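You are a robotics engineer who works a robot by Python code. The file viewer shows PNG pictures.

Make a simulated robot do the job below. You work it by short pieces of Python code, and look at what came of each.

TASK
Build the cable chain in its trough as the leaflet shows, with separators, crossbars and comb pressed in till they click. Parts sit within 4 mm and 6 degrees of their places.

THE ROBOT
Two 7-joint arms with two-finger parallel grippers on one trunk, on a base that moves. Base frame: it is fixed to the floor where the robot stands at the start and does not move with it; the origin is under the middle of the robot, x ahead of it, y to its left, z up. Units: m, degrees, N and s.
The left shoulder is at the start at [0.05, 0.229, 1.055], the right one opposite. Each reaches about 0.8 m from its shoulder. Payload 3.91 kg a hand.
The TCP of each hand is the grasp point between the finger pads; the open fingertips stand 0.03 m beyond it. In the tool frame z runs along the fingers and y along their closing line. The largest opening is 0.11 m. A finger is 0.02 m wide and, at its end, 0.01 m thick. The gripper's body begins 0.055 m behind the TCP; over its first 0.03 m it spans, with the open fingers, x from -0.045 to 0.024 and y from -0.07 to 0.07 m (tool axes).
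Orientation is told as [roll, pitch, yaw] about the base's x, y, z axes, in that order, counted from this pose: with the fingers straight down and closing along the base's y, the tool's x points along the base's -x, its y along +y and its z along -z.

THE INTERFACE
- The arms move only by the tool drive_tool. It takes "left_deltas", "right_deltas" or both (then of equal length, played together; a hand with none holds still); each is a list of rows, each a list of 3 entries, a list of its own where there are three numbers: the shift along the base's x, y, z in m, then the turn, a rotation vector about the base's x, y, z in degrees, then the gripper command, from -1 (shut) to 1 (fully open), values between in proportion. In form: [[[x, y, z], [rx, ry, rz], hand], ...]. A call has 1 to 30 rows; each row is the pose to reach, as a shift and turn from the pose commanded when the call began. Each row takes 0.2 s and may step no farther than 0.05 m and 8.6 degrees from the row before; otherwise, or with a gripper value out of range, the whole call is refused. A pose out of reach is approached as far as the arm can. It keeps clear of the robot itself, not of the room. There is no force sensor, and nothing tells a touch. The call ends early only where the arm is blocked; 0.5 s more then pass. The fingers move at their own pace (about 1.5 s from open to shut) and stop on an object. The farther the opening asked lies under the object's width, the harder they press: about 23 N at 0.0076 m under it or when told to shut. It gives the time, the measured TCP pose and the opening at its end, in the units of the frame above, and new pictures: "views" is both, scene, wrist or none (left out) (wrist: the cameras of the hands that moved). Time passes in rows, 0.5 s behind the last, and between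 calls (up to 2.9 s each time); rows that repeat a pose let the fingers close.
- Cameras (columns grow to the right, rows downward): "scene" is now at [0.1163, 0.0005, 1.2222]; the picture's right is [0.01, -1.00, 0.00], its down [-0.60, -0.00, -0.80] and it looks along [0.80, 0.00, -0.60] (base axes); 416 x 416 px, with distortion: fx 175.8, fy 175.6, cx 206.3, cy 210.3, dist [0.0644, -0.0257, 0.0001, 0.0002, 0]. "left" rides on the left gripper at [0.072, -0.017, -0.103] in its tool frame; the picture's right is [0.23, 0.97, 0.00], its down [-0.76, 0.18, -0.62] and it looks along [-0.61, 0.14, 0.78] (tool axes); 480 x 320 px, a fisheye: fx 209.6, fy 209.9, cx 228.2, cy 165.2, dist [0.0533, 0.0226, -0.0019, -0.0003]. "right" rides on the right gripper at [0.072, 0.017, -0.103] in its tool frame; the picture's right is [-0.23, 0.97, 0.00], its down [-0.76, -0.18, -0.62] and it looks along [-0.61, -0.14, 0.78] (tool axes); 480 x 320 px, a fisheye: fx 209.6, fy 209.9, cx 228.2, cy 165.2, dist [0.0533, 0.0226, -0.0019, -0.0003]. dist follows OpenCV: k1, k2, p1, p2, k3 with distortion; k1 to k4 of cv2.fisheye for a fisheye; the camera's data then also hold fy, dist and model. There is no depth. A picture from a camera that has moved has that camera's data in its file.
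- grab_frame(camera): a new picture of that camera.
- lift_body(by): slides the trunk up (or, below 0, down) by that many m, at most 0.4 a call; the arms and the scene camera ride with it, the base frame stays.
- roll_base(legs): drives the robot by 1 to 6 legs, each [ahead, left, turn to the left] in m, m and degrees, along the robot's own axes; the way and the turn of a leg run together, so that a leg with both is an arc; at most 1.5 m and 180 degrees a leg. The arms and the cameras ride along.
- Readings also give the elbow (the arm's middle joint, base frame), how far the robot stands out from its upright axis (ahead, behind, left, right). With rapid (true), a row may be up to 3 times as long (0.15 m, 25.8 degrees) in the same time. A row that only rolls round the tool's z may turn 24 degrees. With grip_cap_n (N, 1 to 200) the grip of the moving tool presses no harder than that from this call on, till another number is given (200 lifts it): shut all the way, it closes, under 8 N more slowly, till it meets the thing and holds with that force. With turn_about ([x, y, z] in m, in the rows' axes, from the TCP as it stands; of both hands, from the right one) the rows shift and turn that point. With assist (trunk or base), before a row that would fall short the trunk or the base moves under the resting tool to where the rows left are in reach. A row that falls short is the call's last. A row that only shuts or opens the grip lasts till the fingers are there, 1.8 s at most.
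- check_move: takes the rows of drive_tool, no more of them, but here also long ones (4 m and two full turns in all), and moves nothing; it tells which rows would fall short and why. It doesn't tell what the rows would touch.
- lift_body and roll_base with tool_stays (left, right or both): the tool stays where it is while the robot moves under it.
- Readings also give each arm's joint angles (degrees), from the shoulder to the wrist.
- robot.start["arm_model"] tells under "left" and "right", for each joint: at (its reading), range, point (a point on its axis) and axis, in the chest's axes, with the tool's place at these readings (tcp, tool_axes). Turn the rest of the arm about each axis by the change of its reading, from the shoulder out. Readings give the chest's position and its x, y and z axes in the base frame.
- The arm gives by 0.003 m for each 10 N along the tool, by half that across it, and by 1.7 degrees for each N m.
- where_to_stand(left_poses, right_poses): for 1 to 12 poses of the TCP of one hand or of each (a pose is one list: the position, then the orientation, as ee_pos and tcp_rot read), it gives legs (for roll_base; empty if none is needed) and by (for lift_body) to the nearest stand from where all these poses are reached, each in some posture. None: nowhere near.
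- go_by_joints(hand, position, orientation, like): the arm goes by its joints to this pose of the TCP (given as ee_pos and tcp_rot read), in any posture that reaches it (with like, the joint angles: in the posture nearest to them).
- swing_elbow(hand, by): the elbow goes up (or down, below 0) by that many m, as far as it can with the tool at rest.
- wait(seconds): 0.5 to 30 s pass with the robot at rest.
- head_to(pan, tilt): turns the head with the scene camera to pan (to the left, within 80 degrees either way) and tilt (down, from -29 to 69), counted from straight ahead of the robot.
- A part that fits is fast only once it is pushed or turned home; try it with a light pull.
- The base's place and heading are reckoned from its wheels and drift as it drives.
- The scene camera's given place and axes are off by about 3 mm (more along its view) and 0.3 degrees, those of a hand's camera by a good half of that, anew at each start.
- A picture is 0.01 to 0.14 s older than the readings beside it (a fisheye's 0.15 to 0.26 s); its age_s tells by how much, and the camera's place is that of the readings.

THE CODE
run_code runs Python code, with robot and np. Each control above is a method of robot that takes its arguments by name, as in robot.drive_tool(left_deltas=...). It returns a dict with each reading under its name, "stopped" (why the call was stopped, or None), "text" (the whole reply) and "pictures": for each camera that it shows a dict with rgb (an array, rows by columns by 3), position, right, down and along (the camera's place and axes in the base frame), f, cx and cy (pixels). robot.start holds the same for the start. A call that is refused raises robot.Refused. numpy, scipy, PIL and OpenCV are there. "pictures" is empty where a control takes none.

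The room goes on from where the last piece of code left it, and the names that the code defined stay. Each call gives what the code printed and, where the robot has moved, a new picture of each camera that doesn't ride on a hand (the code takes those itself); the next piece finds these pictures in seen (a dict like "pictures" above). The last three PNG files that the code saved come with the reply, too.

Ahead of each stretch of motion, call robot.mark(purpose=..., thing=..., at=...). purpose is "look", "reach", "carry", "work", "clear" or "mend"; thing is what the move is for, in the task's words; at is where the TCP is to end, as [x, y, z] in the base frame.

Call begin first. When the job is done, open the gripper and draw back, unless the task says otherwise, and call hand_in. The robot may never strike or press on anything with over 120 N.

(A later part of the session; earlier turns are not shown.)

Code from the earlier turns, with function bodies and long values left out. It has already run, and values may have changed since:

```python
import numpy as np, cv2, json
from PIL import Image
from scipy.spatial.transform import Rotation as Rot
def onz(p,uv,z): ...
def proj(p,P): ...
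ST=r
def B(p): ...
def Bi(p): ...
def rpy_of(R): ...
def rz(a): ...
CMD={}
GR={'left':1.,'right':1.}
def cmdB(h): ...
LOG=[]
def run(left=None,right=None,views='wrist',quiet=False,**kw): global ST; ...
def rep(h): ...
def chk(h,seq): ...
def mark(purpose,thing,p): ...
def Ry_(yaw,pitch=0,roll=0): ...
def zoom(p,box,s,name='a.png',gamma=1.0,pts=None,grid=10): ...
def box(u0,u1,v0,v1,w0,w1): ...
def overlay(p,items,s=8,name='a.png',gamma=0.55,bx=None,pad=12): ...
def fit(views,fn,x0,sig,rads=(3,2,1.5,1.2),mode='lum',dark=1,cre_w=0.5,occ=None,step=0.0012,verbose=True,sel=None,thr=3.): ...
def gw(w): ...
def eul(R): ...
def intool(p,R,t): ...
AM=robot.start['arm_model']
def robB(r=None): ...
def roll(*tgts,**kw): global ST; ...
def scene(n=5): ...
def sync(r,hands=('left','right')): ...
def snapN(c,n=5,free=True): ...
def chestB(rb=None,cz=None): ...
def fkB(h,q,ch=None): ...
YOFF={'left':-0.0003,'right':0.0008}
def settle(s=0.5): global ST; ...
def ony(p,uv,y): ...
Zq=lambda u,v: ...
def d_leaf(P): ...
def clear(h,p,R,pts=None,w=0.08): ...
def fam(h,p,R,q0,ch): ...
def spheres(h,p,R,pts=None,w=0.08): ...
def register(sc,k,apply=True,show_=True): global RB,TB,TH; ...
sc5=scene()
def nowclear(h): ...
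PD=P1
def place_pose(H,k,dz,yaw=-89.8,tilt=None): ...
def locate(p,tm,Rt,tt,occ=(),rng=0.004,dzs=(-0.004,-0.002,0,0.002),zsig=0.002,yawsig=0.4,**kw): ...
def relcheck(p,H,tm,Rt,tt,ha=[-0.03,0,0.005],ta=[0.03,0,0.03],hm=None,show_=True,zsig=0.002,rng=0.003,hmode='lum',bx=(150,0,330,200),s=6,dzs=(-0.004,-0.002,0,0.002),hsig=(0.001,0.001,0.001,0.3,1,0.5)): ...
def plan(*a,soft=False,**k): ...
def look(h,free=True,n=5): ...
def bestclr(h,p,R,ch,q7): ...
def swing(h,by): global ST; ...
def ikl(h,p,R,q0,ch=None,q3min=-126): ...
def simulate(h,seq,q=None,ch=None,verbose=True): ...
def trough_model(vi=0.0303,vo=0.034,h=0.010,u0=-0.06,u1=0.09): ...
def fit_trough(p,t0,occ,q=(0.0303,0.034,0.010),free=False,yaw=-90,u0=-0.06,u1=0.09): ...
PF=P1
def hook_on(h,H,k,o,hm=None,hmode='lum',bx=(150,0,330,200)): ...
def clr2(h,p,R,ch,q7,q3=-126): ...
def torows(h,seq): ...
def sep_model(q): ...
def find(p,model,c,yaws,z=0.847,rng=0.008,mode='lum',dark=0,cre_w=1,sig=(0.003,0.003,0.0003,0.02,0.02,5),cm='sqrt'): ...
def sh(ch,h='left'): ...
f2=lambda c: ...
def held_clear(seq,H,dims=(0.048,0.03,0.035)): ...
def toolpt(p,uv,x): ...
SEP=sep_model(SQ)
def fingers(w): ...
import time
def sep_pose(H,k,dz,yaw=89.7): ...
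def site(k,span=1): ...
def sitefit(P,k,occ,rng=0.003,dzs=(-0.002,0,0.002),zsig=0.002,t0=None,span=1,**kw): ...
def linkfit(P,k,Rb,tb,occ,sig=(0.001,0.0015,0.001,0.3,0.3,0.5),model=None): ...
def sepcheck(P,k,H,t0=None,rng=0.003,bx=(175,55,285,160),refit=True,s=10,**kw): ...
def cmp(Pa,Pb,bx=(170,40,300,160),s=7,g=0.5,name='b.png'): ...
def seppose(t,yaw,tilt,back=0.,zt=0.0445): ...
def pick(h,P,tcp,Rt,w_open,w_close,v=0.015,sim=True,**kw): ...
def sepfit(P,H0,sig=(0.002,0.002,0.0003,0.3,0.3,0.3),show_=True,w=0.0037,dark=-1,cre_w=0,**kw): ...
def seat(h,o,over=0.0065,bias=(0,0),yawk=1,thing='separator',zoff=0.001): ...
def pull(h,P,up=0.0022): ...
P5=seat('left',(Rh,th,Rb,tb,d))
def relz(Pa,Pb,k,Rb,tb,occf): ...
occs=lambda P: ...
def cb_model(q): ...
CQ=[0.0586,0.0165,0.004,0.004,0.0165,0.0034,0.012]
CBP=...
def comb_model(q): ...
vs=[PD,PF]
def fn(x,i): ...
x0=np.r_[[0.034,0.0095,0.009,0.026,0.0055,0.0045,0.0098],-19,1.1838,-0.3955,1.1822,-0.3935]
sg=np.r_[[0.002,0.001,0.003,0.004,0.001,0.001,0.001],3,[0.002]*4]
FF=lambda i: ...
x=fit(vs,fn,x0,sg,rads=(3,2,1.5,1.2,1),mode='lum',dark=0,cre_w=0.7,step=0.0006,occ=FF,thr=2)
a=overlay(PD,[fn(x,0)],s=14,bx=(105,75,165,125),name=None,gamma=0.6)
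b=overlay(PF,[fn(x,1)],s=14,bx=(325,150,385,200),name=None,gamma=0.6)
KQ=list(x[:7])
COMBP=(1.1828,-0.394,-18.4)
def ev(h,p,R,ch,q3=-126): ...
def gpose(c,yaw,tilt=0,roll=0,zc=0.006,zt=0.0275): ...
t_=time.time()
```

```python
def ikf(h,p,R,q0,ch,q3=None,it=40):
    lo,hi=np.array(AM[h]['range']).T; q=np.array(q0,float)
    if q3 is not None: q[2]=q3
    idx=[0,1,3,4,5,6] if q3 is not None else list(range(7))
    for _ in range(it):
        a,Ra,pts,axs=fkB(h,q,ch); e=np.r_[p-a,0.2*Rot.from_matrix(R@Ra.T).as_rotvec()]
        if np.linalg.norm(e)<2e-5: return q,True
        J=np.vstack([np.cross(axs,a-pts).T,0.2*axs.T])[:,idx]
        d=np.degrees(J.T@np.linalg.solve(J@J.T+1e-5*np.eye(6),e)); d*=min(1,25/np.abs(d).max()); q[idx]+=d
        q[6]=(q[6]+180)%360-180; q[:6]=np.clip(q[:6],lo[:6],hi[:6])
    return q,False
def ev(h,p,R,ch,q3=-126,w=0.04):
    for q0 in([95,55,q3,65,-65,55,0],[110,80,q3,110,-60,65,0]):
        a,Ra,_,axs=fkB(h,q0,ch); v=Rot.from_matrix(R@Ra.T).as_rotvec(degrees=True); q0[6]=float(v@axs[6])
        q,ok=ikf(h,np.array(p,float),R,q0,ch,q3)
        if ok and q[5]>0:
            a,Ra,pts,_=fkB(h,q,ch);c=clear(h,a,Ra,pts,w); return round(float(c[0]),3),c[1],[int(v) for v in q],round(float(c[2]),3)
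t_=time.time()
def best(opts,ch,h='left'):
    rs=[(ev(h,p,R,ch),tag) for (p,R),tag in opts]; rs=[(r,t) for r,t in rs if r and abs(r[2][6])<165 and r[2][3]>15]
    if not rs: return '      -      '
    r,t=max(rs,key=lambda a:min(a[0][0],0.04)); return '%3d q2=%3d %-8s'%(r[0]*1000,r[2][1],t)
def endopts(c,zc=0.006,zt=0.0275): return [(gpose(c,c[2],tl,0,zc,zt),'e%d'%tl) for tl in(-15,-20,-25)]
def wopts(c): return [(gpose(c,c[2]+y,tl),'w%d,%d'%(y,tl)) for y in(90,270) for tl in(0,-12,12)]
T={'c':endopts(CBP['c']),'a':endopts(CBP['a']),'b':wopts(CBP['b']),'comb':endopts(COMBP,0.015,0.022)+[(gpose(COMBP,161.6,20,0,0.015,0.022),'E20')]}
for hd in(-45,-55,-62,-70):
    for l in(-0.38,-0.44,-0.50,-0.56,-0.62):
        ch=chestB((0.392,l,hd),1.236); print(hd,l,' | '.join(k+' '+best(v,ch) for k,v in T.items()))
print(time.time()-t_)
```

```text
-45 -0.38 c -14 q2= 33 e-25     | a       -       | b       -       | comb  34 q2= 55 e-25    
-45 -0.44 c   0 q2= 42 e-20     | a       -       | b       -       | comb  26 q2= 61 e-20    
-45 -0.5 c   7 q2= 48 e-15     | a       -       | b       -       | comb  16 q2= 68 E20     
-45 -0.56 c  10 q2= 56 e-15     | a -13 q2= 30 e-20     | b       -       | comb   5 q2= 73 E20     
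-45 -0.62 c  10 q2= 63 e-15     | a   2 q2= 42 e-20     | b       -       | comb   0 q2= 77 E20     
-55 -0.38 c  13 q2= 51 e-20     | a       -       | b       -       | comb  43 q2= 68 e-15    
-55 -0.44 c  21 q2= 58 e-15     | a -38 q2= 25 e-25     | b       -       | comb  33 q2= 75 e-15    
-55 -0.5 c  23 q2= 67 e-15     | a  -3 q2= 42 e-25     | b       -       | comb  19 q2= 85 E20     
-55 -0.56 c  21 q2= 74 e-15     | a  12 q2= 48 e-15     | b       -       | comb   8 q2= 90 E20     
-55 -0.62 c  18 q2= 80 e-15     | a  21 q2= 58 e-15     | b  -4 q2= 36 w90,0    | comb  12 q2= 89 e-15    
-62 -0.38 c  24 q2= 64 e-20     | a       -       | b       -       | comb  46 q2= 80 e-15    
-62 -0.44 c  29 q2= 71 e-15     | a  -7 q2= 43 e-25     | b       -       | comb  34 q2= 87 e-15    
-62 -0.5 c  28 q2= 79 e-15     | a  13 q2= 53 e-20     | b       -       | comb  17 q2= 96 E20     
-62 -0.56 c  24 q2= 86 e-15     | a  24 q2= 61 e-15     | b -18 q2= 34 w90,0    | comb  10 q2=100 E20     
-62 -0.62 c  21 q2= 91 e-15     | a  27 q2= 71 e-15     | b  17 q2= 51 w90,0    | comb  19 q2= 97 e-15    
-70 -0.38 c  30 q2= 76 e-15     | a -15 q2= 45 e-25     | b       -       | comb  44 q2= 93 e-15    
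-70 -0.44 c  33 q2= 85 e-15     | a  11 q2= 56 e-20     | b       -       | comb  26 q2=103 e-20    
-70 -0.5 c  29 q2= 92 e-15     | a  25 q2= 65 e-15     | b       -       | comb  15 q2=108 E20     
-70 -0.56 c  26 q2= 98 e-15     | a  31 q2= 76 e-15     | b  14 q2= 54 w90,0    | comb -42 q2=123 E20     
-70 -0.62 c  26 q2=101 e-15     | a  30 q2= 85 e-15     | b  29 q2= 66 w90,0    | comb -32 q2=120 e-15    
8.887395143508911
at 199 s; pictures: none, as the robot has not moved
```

```python
print(robot.start['stands out'])
so=np.array([r['stands out'] for r in LOG]); print(so.min(0))
seen_=[]
for r in LOG:
    rb=tuple(robB(r).round(2))
    if rb not in seen_: seen_.append(rb)
print([tuple(float(v) for v in a) for a in seen_])
SP={'c':(1.0996,-0.365,-37),'d':(1.068,-0.271,44),'e':(0.751,-0.549,9),'f':(0.807,-0.30,0)}
def sopts(c): return [(gpose(c,c[2]+y,tl,0,0.019,0.0255),'%d,%d'%(y,tl)) for y in(0,180) for tl in(0,-12,12)]
T={'sc':sopts(SP['c']),'sd':sopts(SP['d']),'se':sopts(SP['e']),'sf':sopts(SP['f']),'bd':wopts(CBP['d']),'be':wopts(CBP['e']),'p4':[(gpose((0.697,-0.905),90,0,0,0.026,0.0255),'0')]}
for hd in(-30,-38,-46):
    for l in(-0.46,-0.51,-0.56):
        ch=chestB((0.392,l,hd),1.236); print(hd,l,' | '.join(k+' '+best(v,ch) for k,v in T.items()))
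```

```text
[0.368, 0.295, 0.446, 0.595]
[0.368 0.295 0.295 0.38 ]
[(0.23, -0.6, 0.5), (0.4, -0.94, 35.2), (0.4, -0.53, -35.5), (0.39, -0.63, -45.7), (0.39, -0.76, -46.6)]
-30 -0.46 sc  26 q2= 50 180,12   | sd  72 q2= 57 0,0      | se  36 q2= 21 0,-12    | sf  -3 q2= 84 0,0      | bd  20 q2= 66 w270,-12 | be  26 q2= 87 w270,-12 | p4       -      
-30 -0.51 sc  18 q2= 56 180,12   | sd  62 q2= 62 0,0      | se  36 q2= 31 0,-12    | sf  -3 q2= 95 0,0      | bd  20 q2= 72 w270,-12 | be  26 q2= 95 w270,-12 | p4       -      
-30 -0.56 sc   8 q2= 61 180,12   | sd  50 q2= 66 0,0      | se  36 q2= 42 0,-12    | sf  -3 q2=105 0,0      | bd  20 q2= 77 w270,-12 | be  26 q2=101 w270,-12 | p4 135 q2=-21 0       
-38 -0.46 sc  31 q2= 65 180,12   | sd  75 q2= 72 0,0      | se  36 q2= 31 0,-12    | sf  -3 q2= 99 0,0      | bd  20 q2= 81 w270,-12 | be  26 q2=102 w270,-12 | p4       -      
-38 -0.51 sc  22 q2= 70 180,12   | sd  65 q2= 77 0,0      | se  36 q2= 41 0,-12    | sf  -3 q2=110 0,0      | bd  20 q2= 87 w270,-12 | be  26 q2=109 w270,-12 | p4 135 q2=-20 0       
-38 -0.56 sc  11 q2= 66 180,0    | sd  52 q2= 80 0,0      | se  36 q2= 53 0,-12    | sf  -3 q2=121 0,0      | bd  20 q2= 92 w270,-12 | be  26 q2=116 w270,-12 | p4 135 q2=-10 0       
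-46 -0.46 sc  33 q2= 70 180,0    | sd  76 q2= 87 0,0      | se  36 q2= 41 0,-12    | sf  -3 q2=114 0,0      | bd  20 q2= 95 w270,-12 | be  26 q2=117 w270,-12 | p4 135 q2=-19 0       
-46 -0.51 sc  23 q2= 76 180,0    | sd  64 q2= 91 0,0      | se  35 q2= 60 0,0      | sf  -3 q2=125 0,0      | bd  20 q2=101 w270,-12 | be  26 q2=125 w270,-12 | p4 135 q2= -8 0       
-46 -0.56 sc  16 q2= 70 0,12     | sd  50 q2= 94 0,0      | se  35 q2= 73 0,0      | sf  -3 q2=137 0,0      | bd  20 q2=106 w270,-12 | be   5 q2=130 w270,0   | p4 125 q2=  0 0
at 199 s; pictures: none, as the robot has not moved
```

```python
for h in('left','right'):
    last=None
    for r in LOG:
        q=np.array(r[h+'_joint angles'])
        if last is None or np.abs(q-last).max()>14:
            rb=robB(r); p=Bi(r[h+'_ee_pos']); rel=rz(-rb[2])@(p-[rb[0],rb[1],0])
            print(h[0],r['time'],q.round(0).astype(int).tolist(),'rel',rel.round(2).tolist(),'elb z',round(r[h+'_elbow'][2]-r['chest position'][2],2)); last=q
for nm in['PD','PG','V1','L3','L4','L5','L6']:
    p=globals()[nm]; print(nm,proj(p,[[0.807,-0.30,0.857]]).round(0),p['position'].round(2))
```

```text
l 8.2 [116, 20, -93, 82, -109, 77, -116] rel [0.61, 0.06, 1.11] elb z 0.13
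l 9.7 [107, 11, -98, 88, -117, 76, -99] rel [0.58, -0.02, 0.99] elb z 0.08
l 13.1 [98, 13, -85, 83, -84, 98, -19] rel [0.47, 0.0, 0.95] elb z 0.05
l 15.0 [96, 35, -84, 93, -85, 98, -24] rel [0.49, 0.15, 0.94] elb z 0.03
l 22.6 [101, -11, -92, 58, -78, 92, 159] rel [0.47, -0.13, 0.94] elb z 0.06
l 31.2 [106, 71, -67, 134, -57, 112, 61] rel [0.27, 0.26, 1.03] elb z 0.04
l 83.8 [100, 67, -75, 80, -90, 115, -112] rel [0.45, 0.47, 1.19] elb z 0.03
l 86.2 [72, 70, -87, 58, -93, 61, -160] rel [0.48, 0.62, 0.93] elb z -0.04
l 93.5 [78, -2, -93, 76, -108, 71, -155] rel [0.46, -0.13, 0.94] elb z -0.07
l 100.7 [96, 32, -79, 108, -85, 99, -123] rel [0.42, 0.09, 1.13] elb z 0.04
l 107.9 [97, 56, -123, 66, -69, 70, -127] rel [0.5, 0.45, 0.93] elb z 0.01
l 116.2 [94, 5, -113, 78, -78, 74, -154] rel [0.46, -0.01, 0.94] elb z 0.02
l 126.1 [110, 25, -108, 88, -71, 82, -140] rel [0.49, 0.1, 1.09] elb z 0.09
l 130.9 [93, 60, -121, 54, -79, 62, -127] rel [0.51, 0.58, 0.94] elb z -0.0
l 139.5 [92, 4, -113, 76, -87, 60, -152] rel [0.5, -0.05, 0.94] elb z 0.0
l 149.8 [98, 76, -124, 63, -79, 86, -9] rel [0.35, 0.61, 0.95] elb z 0.0
l 158.6 [100, 12, -108, 84, -74, 86, 24] rel [0.45, 0.04, 1.02] elb z 0.05
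l 162.0 [89, -2, -112, 64, -74, 87, 20] rel [0.45, -0.01, 0.94] elb z -0.02
l 169.6 [86, 35, -108, 59, -82, 70, -86] rel [0.58, 0.29, 0.92] elb z -0.03
l 177.3 [92, 17, -118, 100, -92, 63, 39] rel [0.4, 0.04, 0.91] elb z 0.0
l 187.8 [93, 63, -120, 68, -67, 74, 50] rel [0.46, 0.47, 0.93] elb z -0.0
l 195.5 [93, 18, -120, 102, -84, 71, 37] rel [0.37, 0.08, 0.91] elb z 0.01
r 8.2 [52, 108, -20, 124, -60, 111, -152] rel [0.24, -0.41, 1.05] elb z 0.07
r 38.3 [-50, 141, 42, 94, -60, 71, -163] rel [0.49, -0.26, 0.92] elb z 0.15
r 41.9 [-27, 127, 36, 110, -58, 82, -137] rel [0.4, -0.3, 1.0] elb z 0.17
r 50.6 [126, 21, -111, 117, -62, 71, 29] rel [0.34, -0.04, 0.94] elb z 0.17
r 58.0 [106, 41, -113, 46, -73, 89, -104] rel [0.59, -0.43, 0.93] elb z 0.06
r 62.7 [128, 31, -111, 128, -64, 72, 32] rel [0.3, -0.09, 0.94] elb z 0.16
r 69.8 [143, 67, -114, 138, -58, 94, 22] rel [0.27, -0.24, 1.0] elb z 0.11
PD [[ 345. -380.]] [ 1.06 -0.31  1.01]
PG [[222. 208.]] [ 1.16 -0.51  1.02]
V1 [[342.  -1.]] [ 0.98 -0.45  1.29]
L3 [[138. 241.]] [ 0.72 -0.67  1.05]
L4 [[123. 187.]] [ 0.74 -0.52  1.04]
L5 [[116. 204.]] [ 0.75 -0.53  1.02]
L6 [[107. 215.]] [ 0.75 -0.53  1.  ]
at 199 s; pictures: none, as the robot has not moved
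```

```python
ims=[]
c=np.array([0.807,-0.30,0.857])
for nm in ['L1','L2','L4','L5','L6','S1','sc','sc2','sc3','sc4','sc5','sc6','V1','PG']:
    p=globals().get(nm)
    if not isinstance(p,dict) or 'position' not in p: continue
    try: uv=proj(p,[c])[0]
    except Exception as e: continue
    H,W=p['rgb'].shape[:2]; print(nm,uv.round(0),np.round(p['position'],2))
    if 0<uv[0]<W and -3<uv[1]<H:
        x0=int(np.clip(uv[0]-16,0,W-32)); y0=int(np.clip(uv[1]-16,0,H-32))
        im=zoom(p,(x0,y0,x0+32,y0+32),12,None,0.8); cv2.putText(im,nm,(200,370),0,1,(255,0,0),2); ims.append(im)
while len(ims)%4: ims.append(ims[0]*0)
Image.fromarray(np.vstack([np.hstack(ims[i:i+4]) for i in range(0,len(ims),4)])).save('a.png')
```

```text
L1 [446.  -1.] [ 0.72 -0.56  1.13]
L2 [463. 109.] [ 0.68 -0.63  1.01]
L4 [123. 187.] [ 0.74 -0.52  1.04]
L5 [116. 204.] [ 0.75 -0.53  1.02]
L6 [107. 215.] [ 0.75 -0.53  1.  ]
S1 [169. 236.] [ 0.49 -0.5   1.22]
sc [116. 215.] [ 0.35 -0.6   1.22]
sc2 [130. 193.] [ 0.5  -0.88  1.22]
sc3 [130. 193.] [ 0.5  -0.88  1.22]
sc4 [141. 228.] [ 0.5  -0.88  1.4 ]
sc5 [  9. 382.] [ 0.5  -0.6   1.39]
sc6 [125. 280.] [ 0.47 -0.72  1.38]
V1 [342.  -1.] [ 0.98 -0.45  1.29]
PG [222. 208.] [ 1.16 -0.51  1.02]
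at 199 s; pictures: a.png
```

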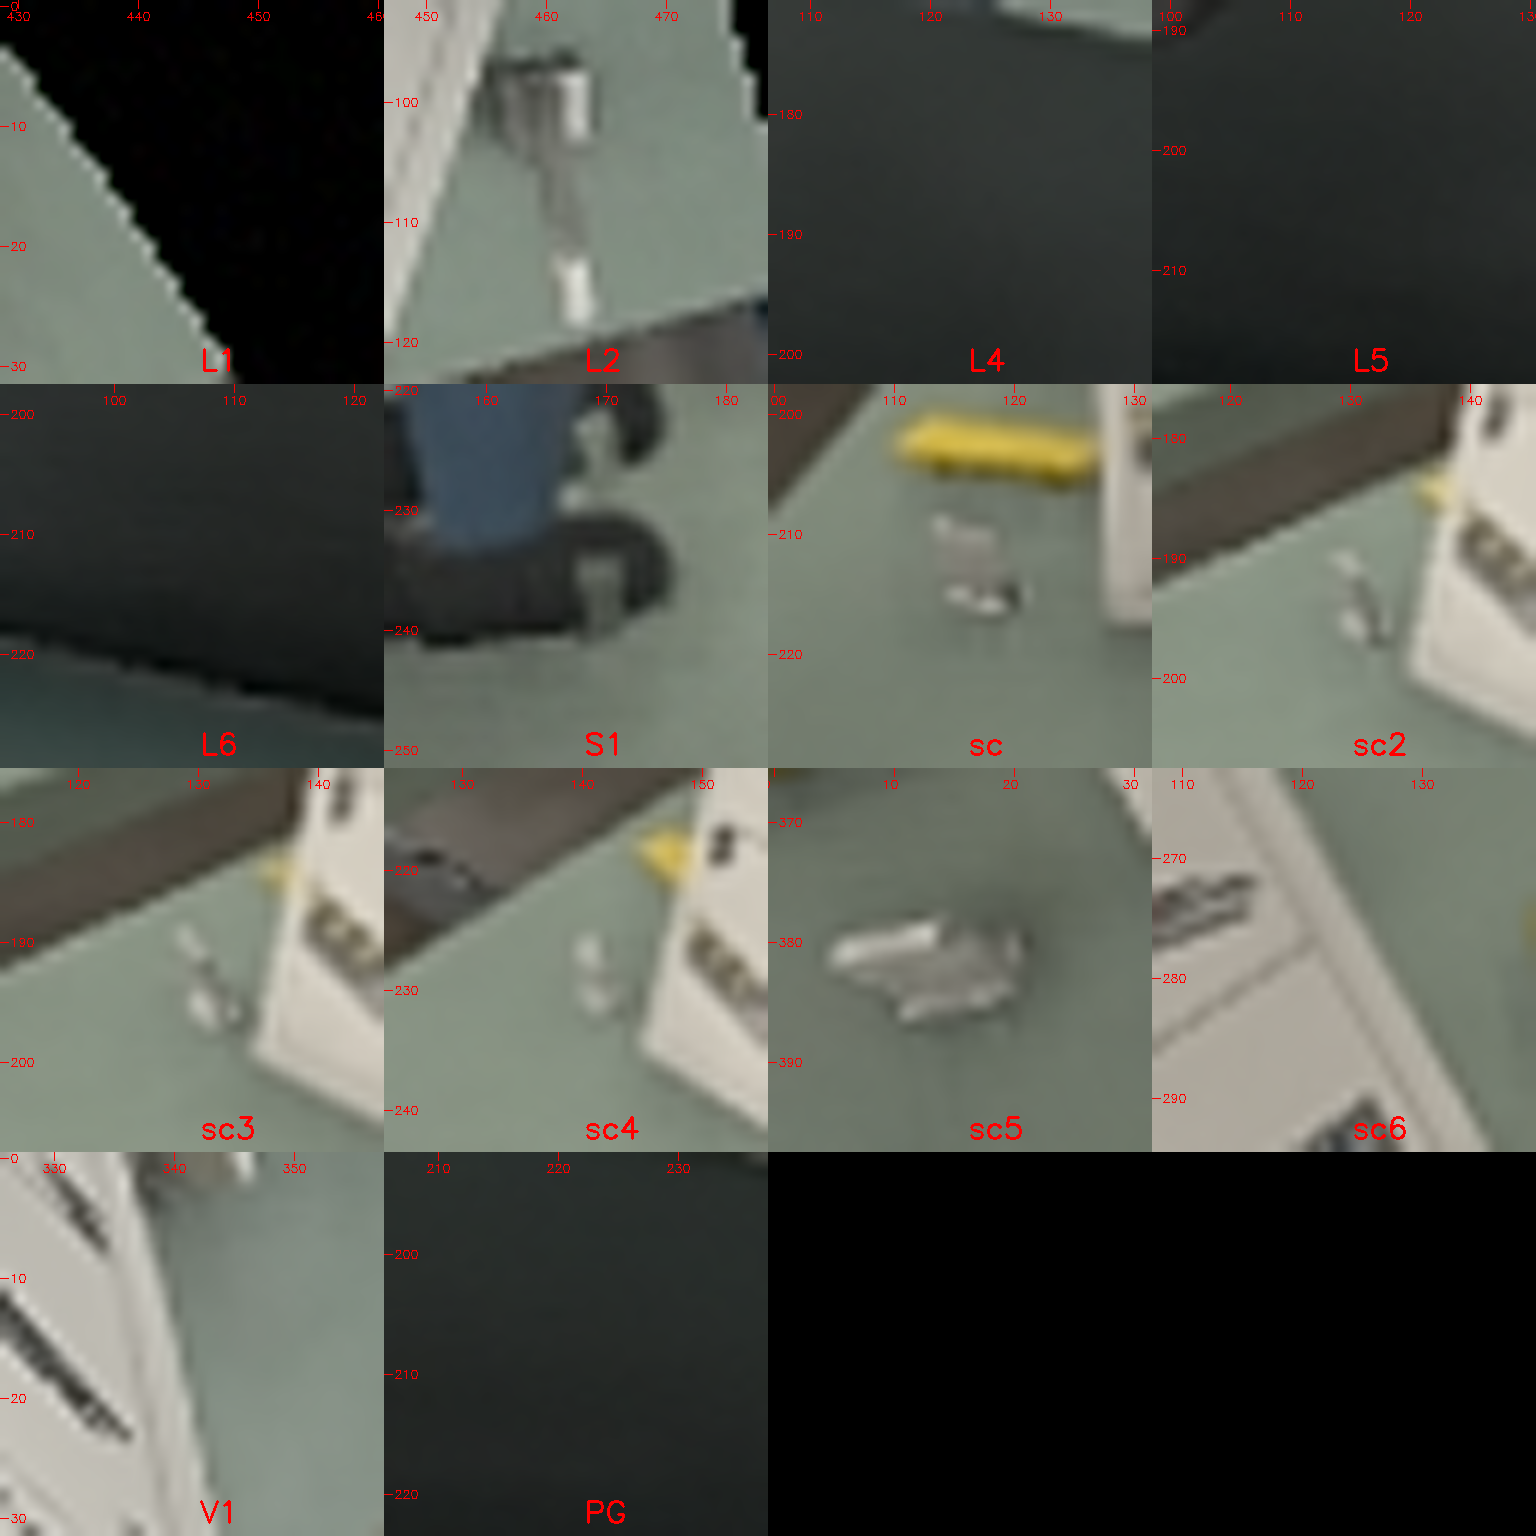

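```python
Rf,tf=find(sc5,SEP,(0.807,-0.30),range(55,90,4),rng=0.01)
overlay(sc5,[(SEP,Rf,tf)],s=14,bx=(0,364,34,398),gamma=0.8)
SP['f']=(tf[0],tf[1],eul(Rf)[2])
ch=chestB((0.395,-0.52,-30),1.236)
for k in'fdce':
    for y in(0,180):
        for tl in(-20,-12,0,12,20):
            r=ev('left',*gpose(SP[k],SP[k][2]+y,tl,0,0.019,0.0255),ch,w=0.02)
            if r and r[0]>0.005: print(k,round(SP[k][2]+y),tl,r)
for k in(1,2,3,4):
    for tl in(-15,0,15):
        print('place',k,tl,[ev('left',*gpose((0.699,-0.725-0.06*(k-1)),90,tl,0,0.026,0.0255),ch,q3) for q3 in(-126,-100)])
```

```text
found [ 0.8024 -0.3078  0.847 ] 68.5 [(248, 262, 0.16, 0.85)]
f 68 12 (0.008, 'body', [91, 102, -126, 124, -99, 55, -60], 0.367)
f 68 20 (0.012, 'finger', [90, 104, -126, 119, -87, 52, -73], 0.361)
d 44 -20 (0.014, 'fore', [92, 67, -126, 80, -106, 57, -82], 0.135)
d 44 -12 (0.034, 'fore', [92, 66, -126, 74, -92, 56, -94], 0.125)
d 44 0 (0.061, 'fore', [91, 64, -126, 62, -71, 59, -113], 0.11)
d 44 12 (0.073, 'fore', [85, 58, -126, 44, -50, 69, -130], 0.092)
d 44 20 (0.056, 'fore', [77, 50, -126, 22, -36, 81, -143], 0.072)
d 224 -20 (0.056, 'fore', [77, 49, -126, 22, -36, 81, 36], 0.071)
d 224 -12 (0.073, 'fore', [85, 58, -126, 44, -50, 69, 49], 0.082)
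d 224 0 (0.061, 'fore', [91, 64, -126, 62, -71, 59, 66], 0.102)
d 224 12 (0.033, 'fore', [92, 66, -126, 74, -92, 56, 85], 0.125)
d 224 20 (0.014, 'fore', [92, 67, -126, 80, -106, 57, 97], 0.141)
c -37 -20 (0.022, 'fore', [91, 63, -126, 72, -76, 37, 177], 0.108)
c -37 -12 (0.018, 'fore', [91, 57, -126, 65, -71, 46, 174], 0.096)
c -37 0 (0.011, 'fore', [88, 48, -126, 50, -65, 61, 169], 0.08)
c 143 0 (0.011, 'fore', [88, 48, -126, 50, -65, 61, -10], 0.04)
c 143 12 (0.017, 'fore', [91, 57, -126, 65, -71, 46, -5], 0.065)
c 143 20 (0.022, 'fore', [91, 63, -126, 72, -76, 37, -2], 0.083)
e 9 -20 (0.039, 'finger', [87, 28, -126, 128, -128, 80, -30], 0.313)
e 9 -12 (0.038, 'finger', [89, 33, -126, 127, -122, 71, -37], 0.312)
e 9 0 (0.037, 'finger', [92, 38, -126, 123, -109, 60, -51], 0.313)
e 9 12 (0.022, 'body', [92, 42, -126, 117, -92, 54, -69], 0.316)
e 9 20 (0.008, 'body', [92, 43, -126, 112, -79, 52, -82], 0.317)
e 189 0 (0.016, 'cam', [92, 38, -126, 123, -109, 60, 128], 0.313)
e 189 12 (0.038, 'finger', [89, 33, -126, 127, -122, 71, 142], 0.312)
e 189 20 (0.039, 'finger', [87, 28, -126, 128, -128, 80, 149], 0.313)
place 1 -15 [(0.064, 'finger', [95, -7, -126, 82, -71, 68, 22], 0.388), (0.063, 'elbow', [74, 1, -100, 82, -98, 91, 24], 0.371)]
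place 1 0 [(0.065, 'finger', [97, 0, -126, 97, -86, 53, 33], 0.36), (0.041, 'elbow', [74, 10, -100, 97, -107, 79, 29], 0.347)]
place 1 15 [(0.064, 'finger', [95, 10, -126, 109, -110, 44, 48], 0.336), (0.025, 'elbow', [71, 20, -100, 109, -120, 68, 34], 0.335)]
place 2 -15 [(0.067, 'finger', [91, -17, -126, 64, -66, 72, 13], 0.424), (0.067, 'finger', [74, -10, -100, 64, -96, 91, 16], 0.409)]
place 2 0 [(0.067, 'finger', [96, -8, -126, 82, -76, 54, 24], 0.39), (0.066, 'elbow', [75, 0, -100, 82, -103, 78, 24], 0.372)]
place 2 15 [(0.066, 'finger', [96, 0, -126, 96, -98, 41, 40], 0.362), (0.042, 'elbow', [73, 10, -100, 96, -116, 66, 31], 0.35)]
place 3 -15 [None, None]
place 3 0 [(0.097, 'finger', [92, -18, -126, 63, -69, 58, 14], 0.427), (0.097, 'finger', [75, -11, -100, 63, -99, 77, 16], 0.41)]
place 3 15 [(0.086, 'body', [94, -9, -126, 80, -86, 41, 30], 0.392), (0.067, 'elbow', [74, 0, -100, 80, -110, 64, 26], 0.376)]
place 4 -15 [None, None]
place 4 0 [None, None]
place 4 15 [(0.114, 'body', [90, -18, -126, 61, -74, 44, 17], 0.431), (0.104, 'elbow', [74, -12, -100, 61, -104, 62, 17], 0.416)]
at 199 s; pictures: a.png
```

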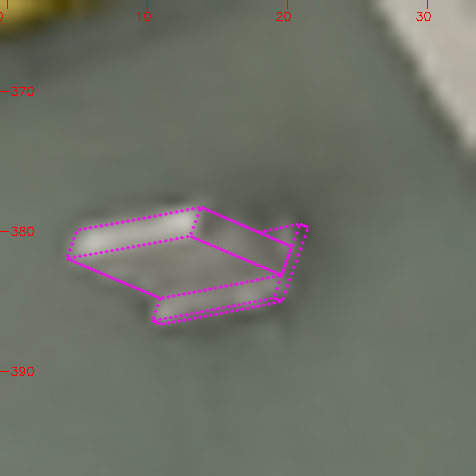

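```python
L1s=np.array([0.394,-0.522,-30.]); rb0=robB()
def pre_roll(p,R,rb1,rb0=None):
    rb0=robB() if rb0 is None else rb0; D=rz(rb0[2]-rb1[2]); return D@(np.array(p)-[rb1[0],rb1[1],0])+[rb0[0],rb0[1],0],D@R
def roll_clear(h,q,rb1,rb0=None):
    rb0=robB() if rb0 is None else rb0; out=[]
    for s in np.linspace(0,1,8):
        ch=chestB(rb0+s*(np.array(rb1)-rb0)); a,Ra,pts,_=fkB(h,q,ch); c=clear(h,a,Ra,pts); out.append((round(float(c[0]),3),c[1]))
    print(out)
p,R=cmdB('left'); p0=np.r_[p[:2],P5['tcp'][2]+0.0002]; g=gw(0.012)
pe,Re=pre_roll((0.745,-0.556,0.975),Ry_(9,0),L1s); print(pe,rpy_of(Re))
CMDs=CMD['left']; CMD['left']=(B(p0),CMD['left'][1])
seq=plan('left',[(p0+[0,-0.003,0.035],R,g),(p0+[0.002,0,0.065],R,g),(pe,Re,gw(0.024))],v=0.03,rnd=0.015)
o_=simulate('left',seq); CMD['left']=CMDs
roll_clear('left',o_[-1][0],L1s); roll_clear('right',ST['right_joint angles'],L1s)
```

```text
[ 0.716  -0.8879  0.975 ] [ 0.   0.  -7.6]
sim: rows 17 max ik err 0.0 | leaflet clr 0.084 elbow row 0 | wall 0.281 elbow | end q [ 104.   41. -121.  131.  -95.   67.  -53.] elbow [ 0.894 -0.676  1.284]
[(0.102, 'elbow'), (0.103, 'elbow'), (0.097, 'finger'), (0.094, 'finger'), (0.09, 'finger'), (0.085, 'finger'), (0.081, 'finger'), (0.077, 'finger')]
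[(0.566, 'finger'), (0.538, 'finger'), (0.511, 'finger'), (0.481, 'cam'), (0.451, 'cam'), (0.422, 'cam'), (0.395, 'cam'), (0.371, 'cam')]
at 199 s; pictures: none, as the robot has not moved
```

```python
mark('clear','separator',p0+[0,0,0.06])
run(left=[(p0,R,GR['left']),(p0,R,g)],views='none',quiet=True)
seq=plan('left',[(p0+[0,-0.003,0.035],R,g),(p0+[0.002,0,0.065],R,g),(pe,Re,gw(0.024))],v=0.03,rnd=0.015)
run(left=seq,views='none')
mark('reach','separator',(0.751,-0.549,0.892))
roll(L1s); settle(); sync(ST); rep('left')
sc9=scene(7); Rr,tr=register(sc9,6)
P1=snapN('left')
Rk,tk=find(P1,SEP,(0.751,-0.549),[9],rng=0.012)
overlay(P1,[(SEP,Rk,tk)],s=6,bx=(150,20,310,160),gamma=0.7,name='b.png')
```

```text
left t 204.1 pos [ 0.7142 -0.8861  0.9749] rpy [-0.2  0.  -7.4] err mm [-1.8  1.9 -0.1] rot err [-0.2  0.   0.2] w 0.024 q [104.7, 42.0, -121.4, 131.5, -96.1, 66.7, -53.3] elb [ 0.891 -0.675  1.287]
stopped stopped in leg 1: the robot was blocked (the scanner: something stands in the base's way); the commanded pose is now the measured one t 207.5 robot [  0.3915  -0.7191 -43.4   ] chest z 1.2337 out [0.372, 0.295, 0.493, 0.569]
left t 208.0 pos [ 0.7252 -0.8322  0.9745] rpy [-0.2  0.1 -4.7] err mm [0. 0. 0.] rot err [0. 0. 0.] w 0.024 q [104.7, 41.9, -121.3, 131.4, -96.1, 66.7, -53.3] elb [ 0.894 -0.611  1.286]
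fit (used, of, median px, good share) [(2566, 3604, 0.24, 0.68)]
chain at [ 0.6959 -0.7256  0.8503] [ -0.0092   0.0393 -90.1315]
found [ 0.7474 -0.5481  0.847 ] 5.0 [(248, 256, 0.23, 0.74)]
at 208 s; pictures: scene, a.png, b.png
```

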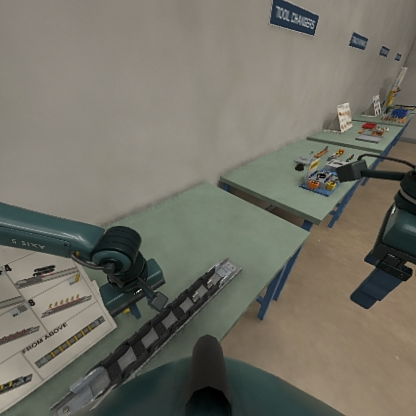

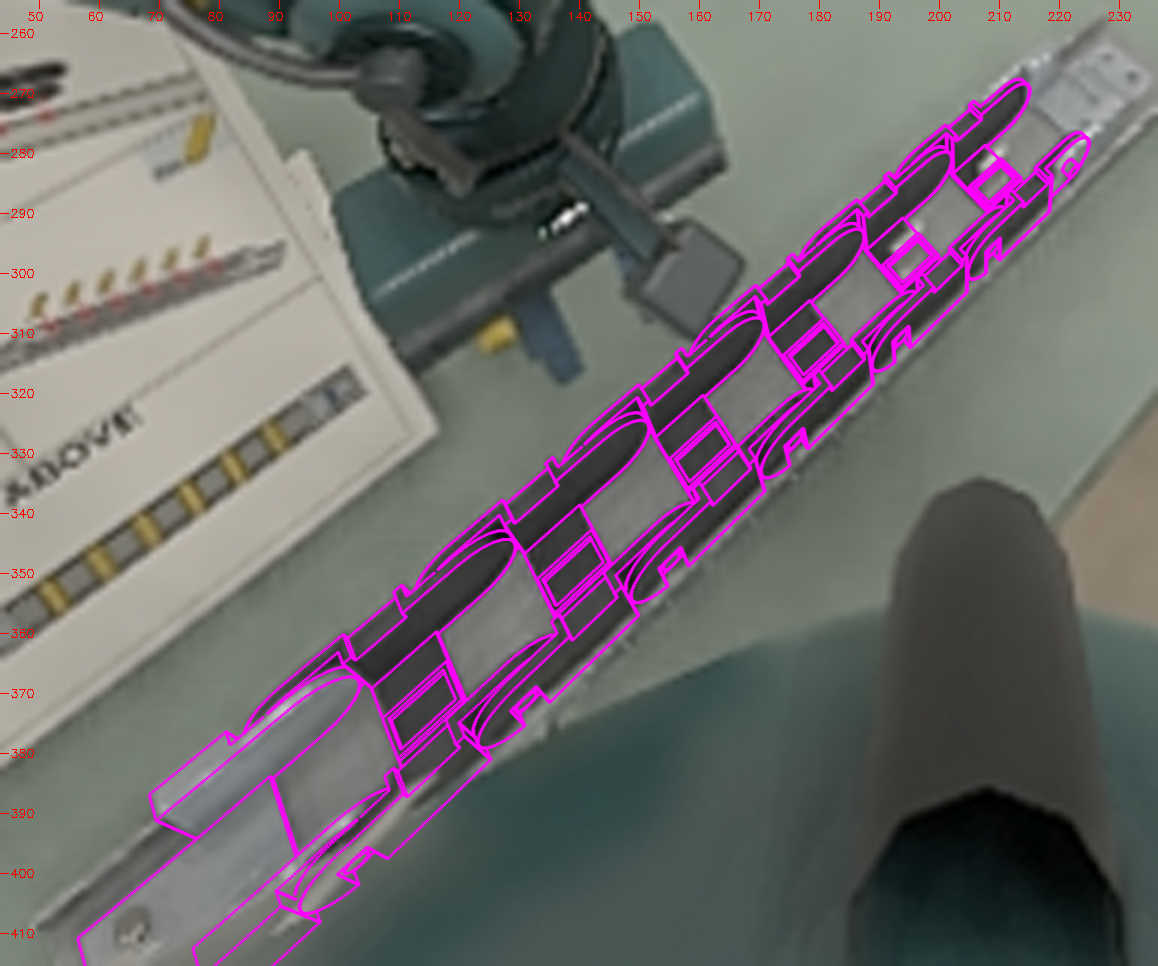

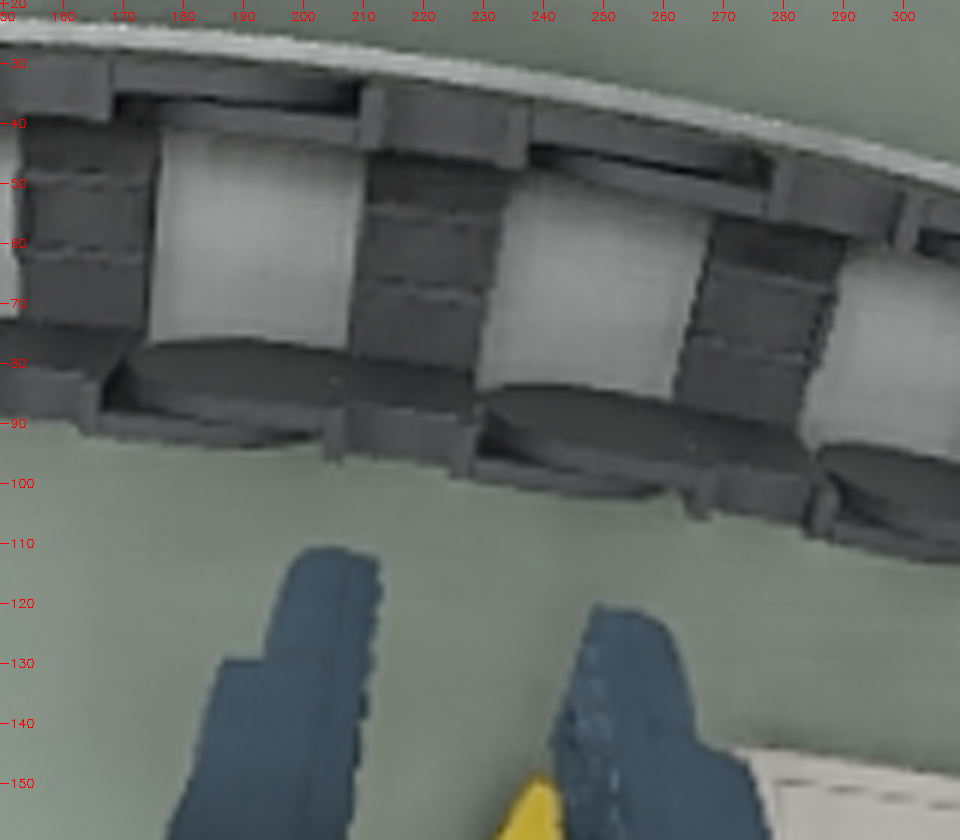

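```python
L1s=np.array([0.388,-0.522,-30.])
roll((0.381,-0.66,-40),L1s); settle(); sync(ST); rep('left')
sc9=scene(7); Rr,tr=register(sc9,6,show_=False)
P1=snapN('left')
Rk,tk=find(P1,SEP,(0.7474,-0.5481),[5,9],rng=0.012)
overlay(P1,[(SEP,Rk,tk)],s=6,bx=(150,20,310,160),gamma=0.7,name='b.png')
```

```text
resync left [-0.0044 -0.0009  0.0002]
resync right [-0.0028 -0.0044 -0.0008]
stopped None t 210.7 robot [  0.3939  -0.5192 -30.3   ] chest z 1.2335 out [0.372, 0.295, 0.494, 0.569]
left t 211.2 pos [ 0.7405 -0.5542  0.9749] rpy [-0.2 -0.1  8.8] err mm [0. 0. 0.] rot err [0. 0. 0.] w 0.024 q [104.7, 41.9, -121.3, 131.4, -96.1, 66.7, -53.3] elb [ 0.849 -0.299  1.287]
fit (used, of, median px, good share) [(2682, 3669, 0.27, 0.69)]
chain at [ 0.697  -0.7262  0.8503] [ -0.0081   0.0466 -90.1234]
found [ 0.7482 -0.5487  0.847 ] 7.4 [(253, 277, 0.24, 0.85)]
at 211 s; pictures: scene, b.png
```

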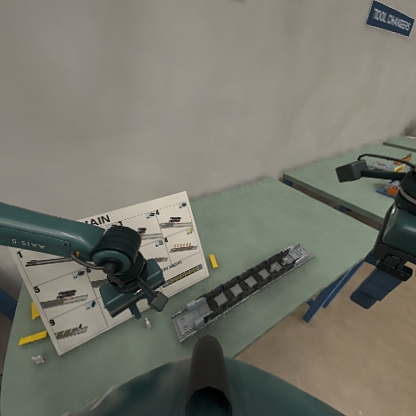

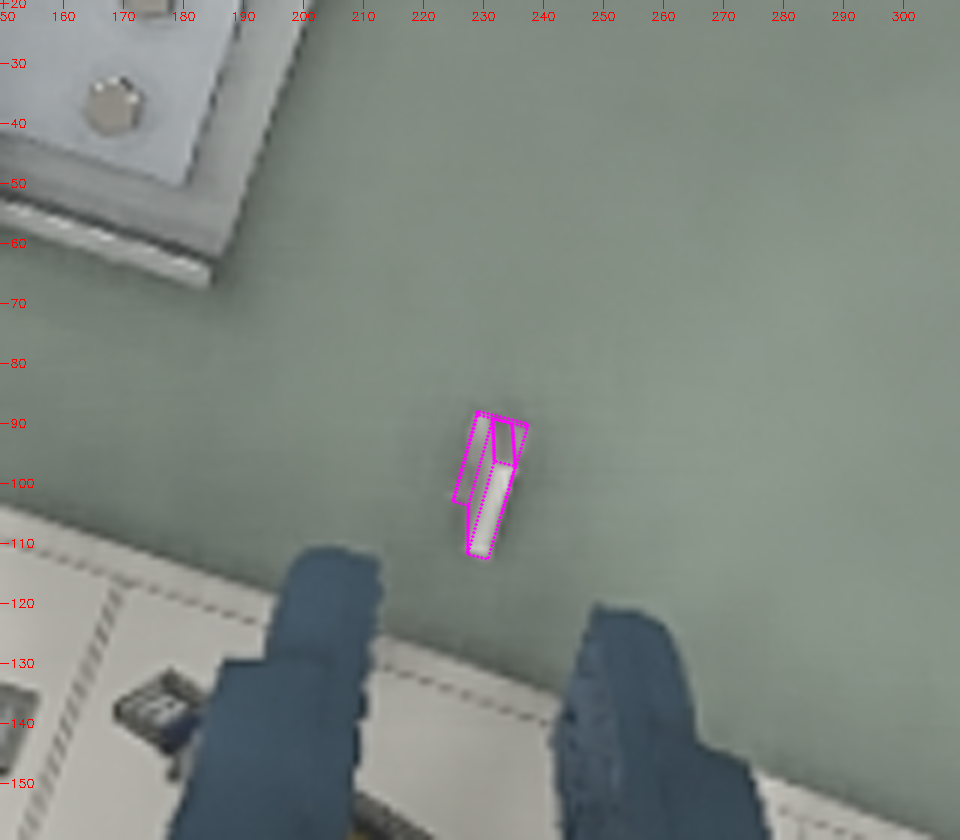

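```python
def seppose(t,yaw,tilt,xo=0.0016,zt=0.0445):
    R=Ry_(yaw,tilt); return t+[0,0,0.019]-R@np.array([xo,YOFF['left'],zt-0.019]),R
def picksep(P,Rk,tk,flip,tilt,xo=0.002,v=0.025,zt=0.0445):
    pg,Rg=seppose(tk,eul(Rk)[2]+flip,tilt,xo,zt); mark('reach','separator',pg)
    pick('left',P,pg,Rg,0.016,-0.01,v=v); nowclear('left')
    P2=look('left',free=False); H0=(Rg.T@rz(flip)@Rk,(tk-pg)@Rg); print('planned',(H0[1]*1000).round(1))
    H=sepfit(P2,H0,sig=(0.0015,0.001,0.0004,0.3,0.3,0.3),dark=0,cre_w=0.3)
    return P2,(H0[0],np.array([(H0[1][0]+H[1][0])/2,-0.0003,H0[1][2]]))
P2,Hs=picksep(P1,Rk,tk,0,0)
```

```text
sim: rows 5 max ik err 0.0 | leaflet clr 0.038 finger row 4 | wall 0.314 elbow | end q [  93.   39. -126.  124. -109.   61.  -53.] elbow [ 0.861 -0.313  1.233]
left t 213.0 pos [ 0.7493 -0.5467  0.8898] rpy [0.1 0.  7.4] err mm [-0.8  0.9 -1.7] rot err [0.1 0.  0. ] w 0.0031 q [93.0, 40.1, -126.9, 124.3, -109.3, 60.4, -53.6] elb [ 0.857 -0.313  1.233]
clear now 0.036 finger wall 0.314 elbow
planned [ 2.  -0.6 44.5]
fit (used, of, median px, good share) [(184, 194, 0.37, 0.78)]
in tool mm [ 0.3  -0.38 44.4 ] rot [0.02 0.   0.01]
at 214 s; pictures: scene, a.png
```

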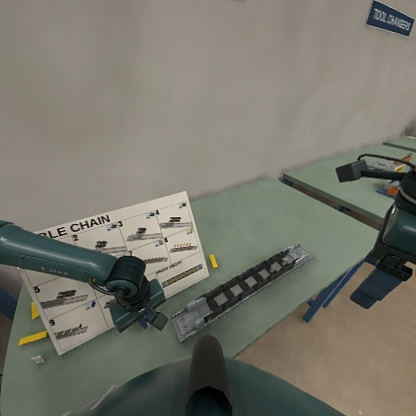

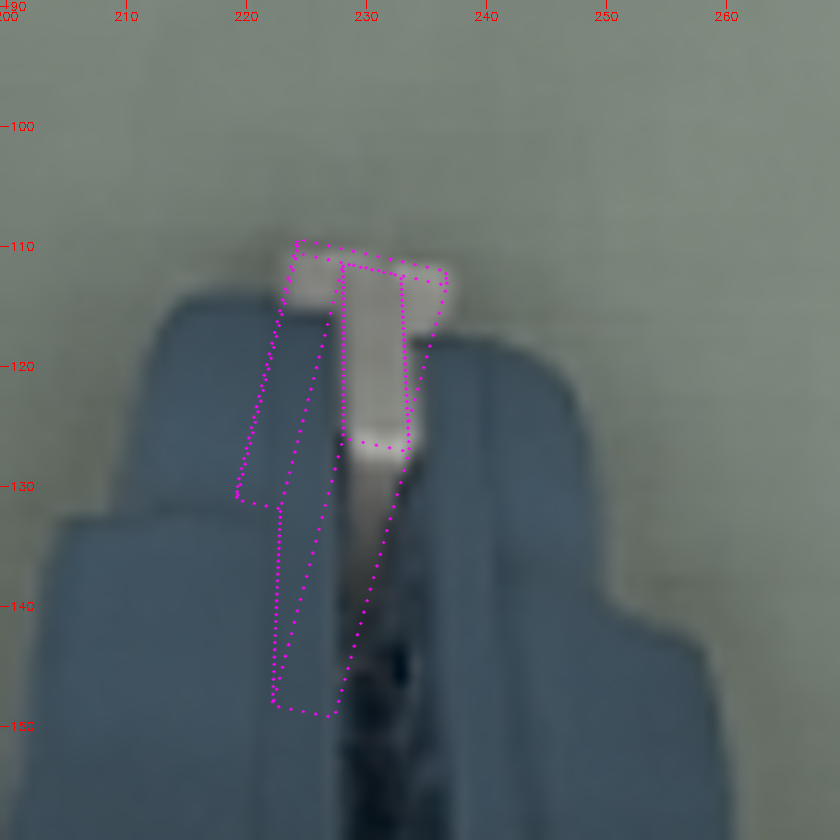

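```python
Hs=(Hs[0],np.array([0.0002,-0.0003,P2['tcp'][2]-0.847+0.0004])); print(Hs[1])
CHo=np.array([0.697,-0.7250,0.8510])
def carrysep(k,via,v=0.04,minclr=0.012,go=True):
    tp,Rp=sep_pose(Hs,k,0.0085)
    seq=plan('left',via(tp,Rp)+[(np.r_[tp[:2],tp[2]+0.03],Rp),(tp,Rp)],v=v,rnd=0.015)
    o_=simulate('left',seq); print([int(a[3][0]*1000) for a in o_],'held',held_clear(seq,Hs,(0.01,0.005,0.026)))
    r=chk('left',seq)
    if go and min(a[3][0] for a in o_)>minclr and 'every row is in reach' in r['text']:
        mark('carry','separator',tp-[0,0,0.008]); run(left=seq,views='none'); P=look('left')
        return P,sepcheck(P,k,Hs)
    return seq,o_
p,R=cmdB('left')
P3,o=carrysep(1,lambda tp,Rp:[(p+[-0.002,0,0.025],R),(p+[-0.012,-0.03,0.062],Ry_(20,0)),(np.r_[tp[:2]+[0.003,0.015],0.955],Rp)])
```

```text
[ 0.0002 -0.0003  0.0434]
sim: rows 15 max ik err 0.0 | leaflet clr 0.046 finger row 0 | wall 0.313 elbow | end q [  87.    8. -113.   99.  -96.   68.   33.] elbow [ 0.831 -0.482  1.211]
[45, 61, 75, 78, 80, 82, 84, 87, 86, 86, 86, 87, 86, 76, 72] held 0.038
every row is in reach
left t 216.9 pos [ 0.697  -0.7249  0.9047] rpy [-0.3  0.2 89.5] err mm [ 0.3 -0.1 -0.9] rot err [-0.2 -0.3 -0.2] w 0.0032 q [87.1, 8.7, -112.4, 99.5, -97.4, 68.0, 32.7] elb [ 0.832 -0.482  1.207]
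in tool mm [ 0.59 -0.21 43.46] rot [ 0.01 -0.   -0.  ]
[(50, 50, 0.14, 0.96)]
site [ 0.6978 -0.7263  0.8506] [  0.01   0.01 -90.64] [(1139, 1363, 0.3, 0.68)]
fit (used, of, median px, good share) [(998, 1151, 0.3, 0.73)]
link [ 0.6979 -0.726   0.8503] [  0.28  -0.07 -90.22] 
sep [ 0.6972 -0.7262  0.8621] [-0.2  0.2 89.4] tcp [ 0.6968 -0.7254  0.9056] sep-pocket mm [-0.76 -0.19  9.07]
at 217 s; pictures: scene, a.png
```

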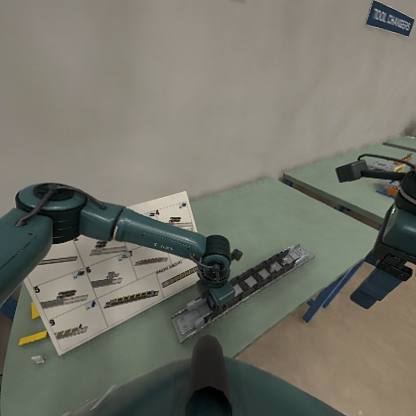

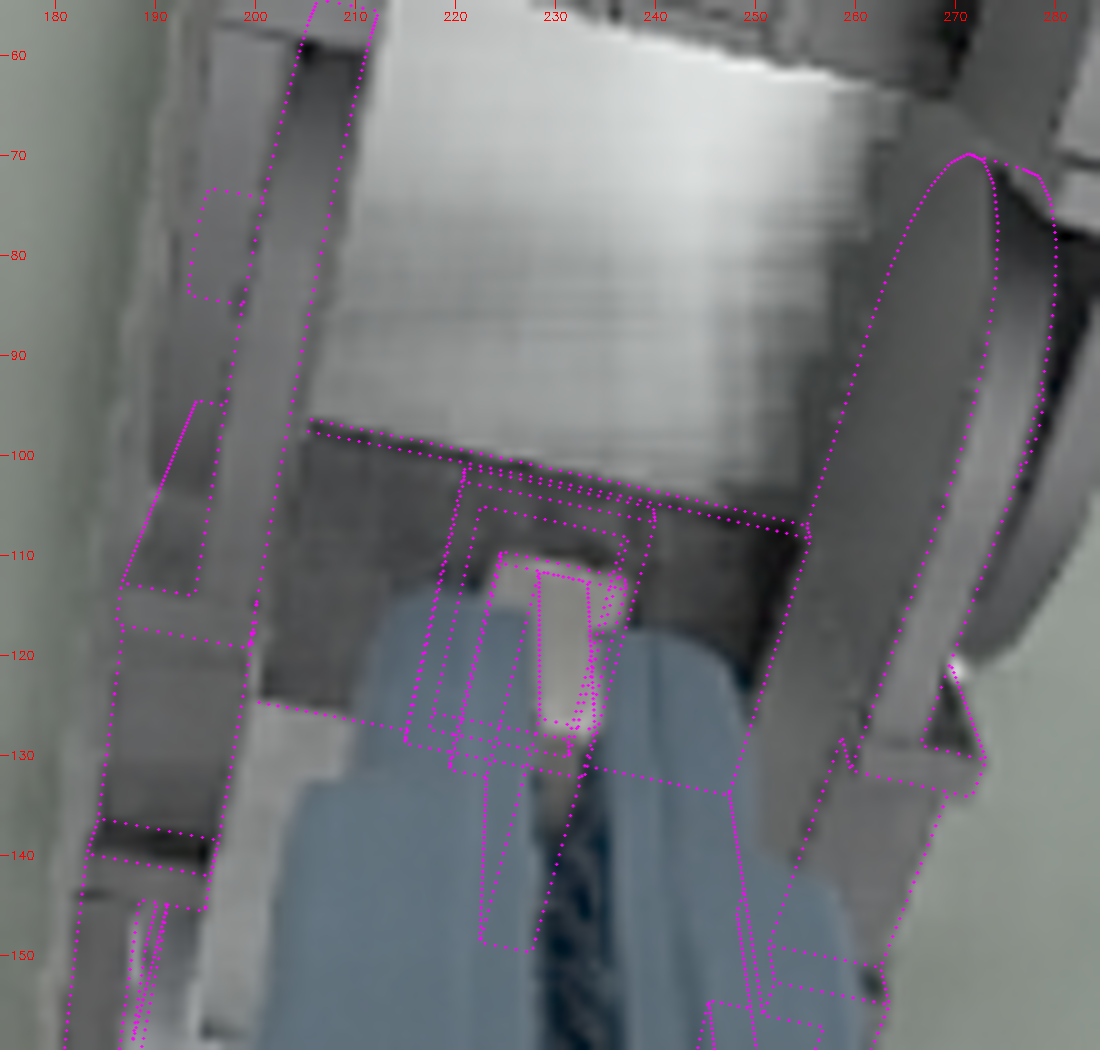

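```python
def presssep(k,o,bias=(0,0.0002)):
    global Hs
    Hs=(Hs[0],intool(P3,o[0],o[1])[1])
    P5=seat('left',o,bias=bias)
    o5=sepcheck(P5,k,Hs,t0=o[3],rng=0.0015,refit=False); f=(P5['tcp'][2]-cmdB('left')[0][2])/0.0003; print('force about',round(f),'N; went down',round((P3['tcp'][2]-P5['tcp'][2])*1000,1))
    if o5[4][2]<0.0024 and f>12:
        P7=pull('left',P5); relz(P5,P7,k,o5[2],o5[3],occs); cmp(P5,P7,(165,40,295,185),s=6); return P5,o5,P7
    return P5,o5,None
P5,o5,P7=presssep(1,o)
```

```text
left t 218.8 pos [ 0.6976 -0.7245  0.8981] rpy [ 0.1  0.4 90. ] err mm [0.  0.2 7.1] rot err [-0.4  0.1 -0. ] w 0.0032 q [86.1, 8.8, -112.8, 98.6, -97.9, 67.3, 32.5] elb [ 0.828 -0.478  1.204]
site [ 0.6974 -0.7268  0.8505] [  0.     0.01 -90.6 ] [(1113, 1360, 0.29, 0.68)]
fit (used, of, median px, good share) [(1080, 1189, 0.29, 0.78)]
link [ 0.6975 -0.7263  0.8498] [  0.32   0.03 -90.78] 
sep [ 0.6974 -0.7264  0.8543] [ 0.   0.4 89.9] tcp [ 0.6972 -0.7256  0.8977] sep-pocket mm [ 0.01 -0.19  1.73]
force about 22 N; went down 7.8
left t 220.2 pos [ 0.6976 -0.7241  0.9   ] rpy [ 0.1  0.  90. ] err mm [0.1 0.6 0.1] rot err [ 0.   0.1 -0. ] w 0.0032 q [86.3, 8.8, -112.6, 98.9, -97.6, 67.7, 32.7] elb [ 0.829 -0.483  1.207]
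tool rose 2.0 | moved against the tool (mm): [(1, array([ 0. , -0. ,  0.1])), (0, array([ 0.2, -0.3, -1.2])), (2, array([ 0.3, -0. , -0.7]))]
at 221 s; pictures: scene, a.png, b.png
```

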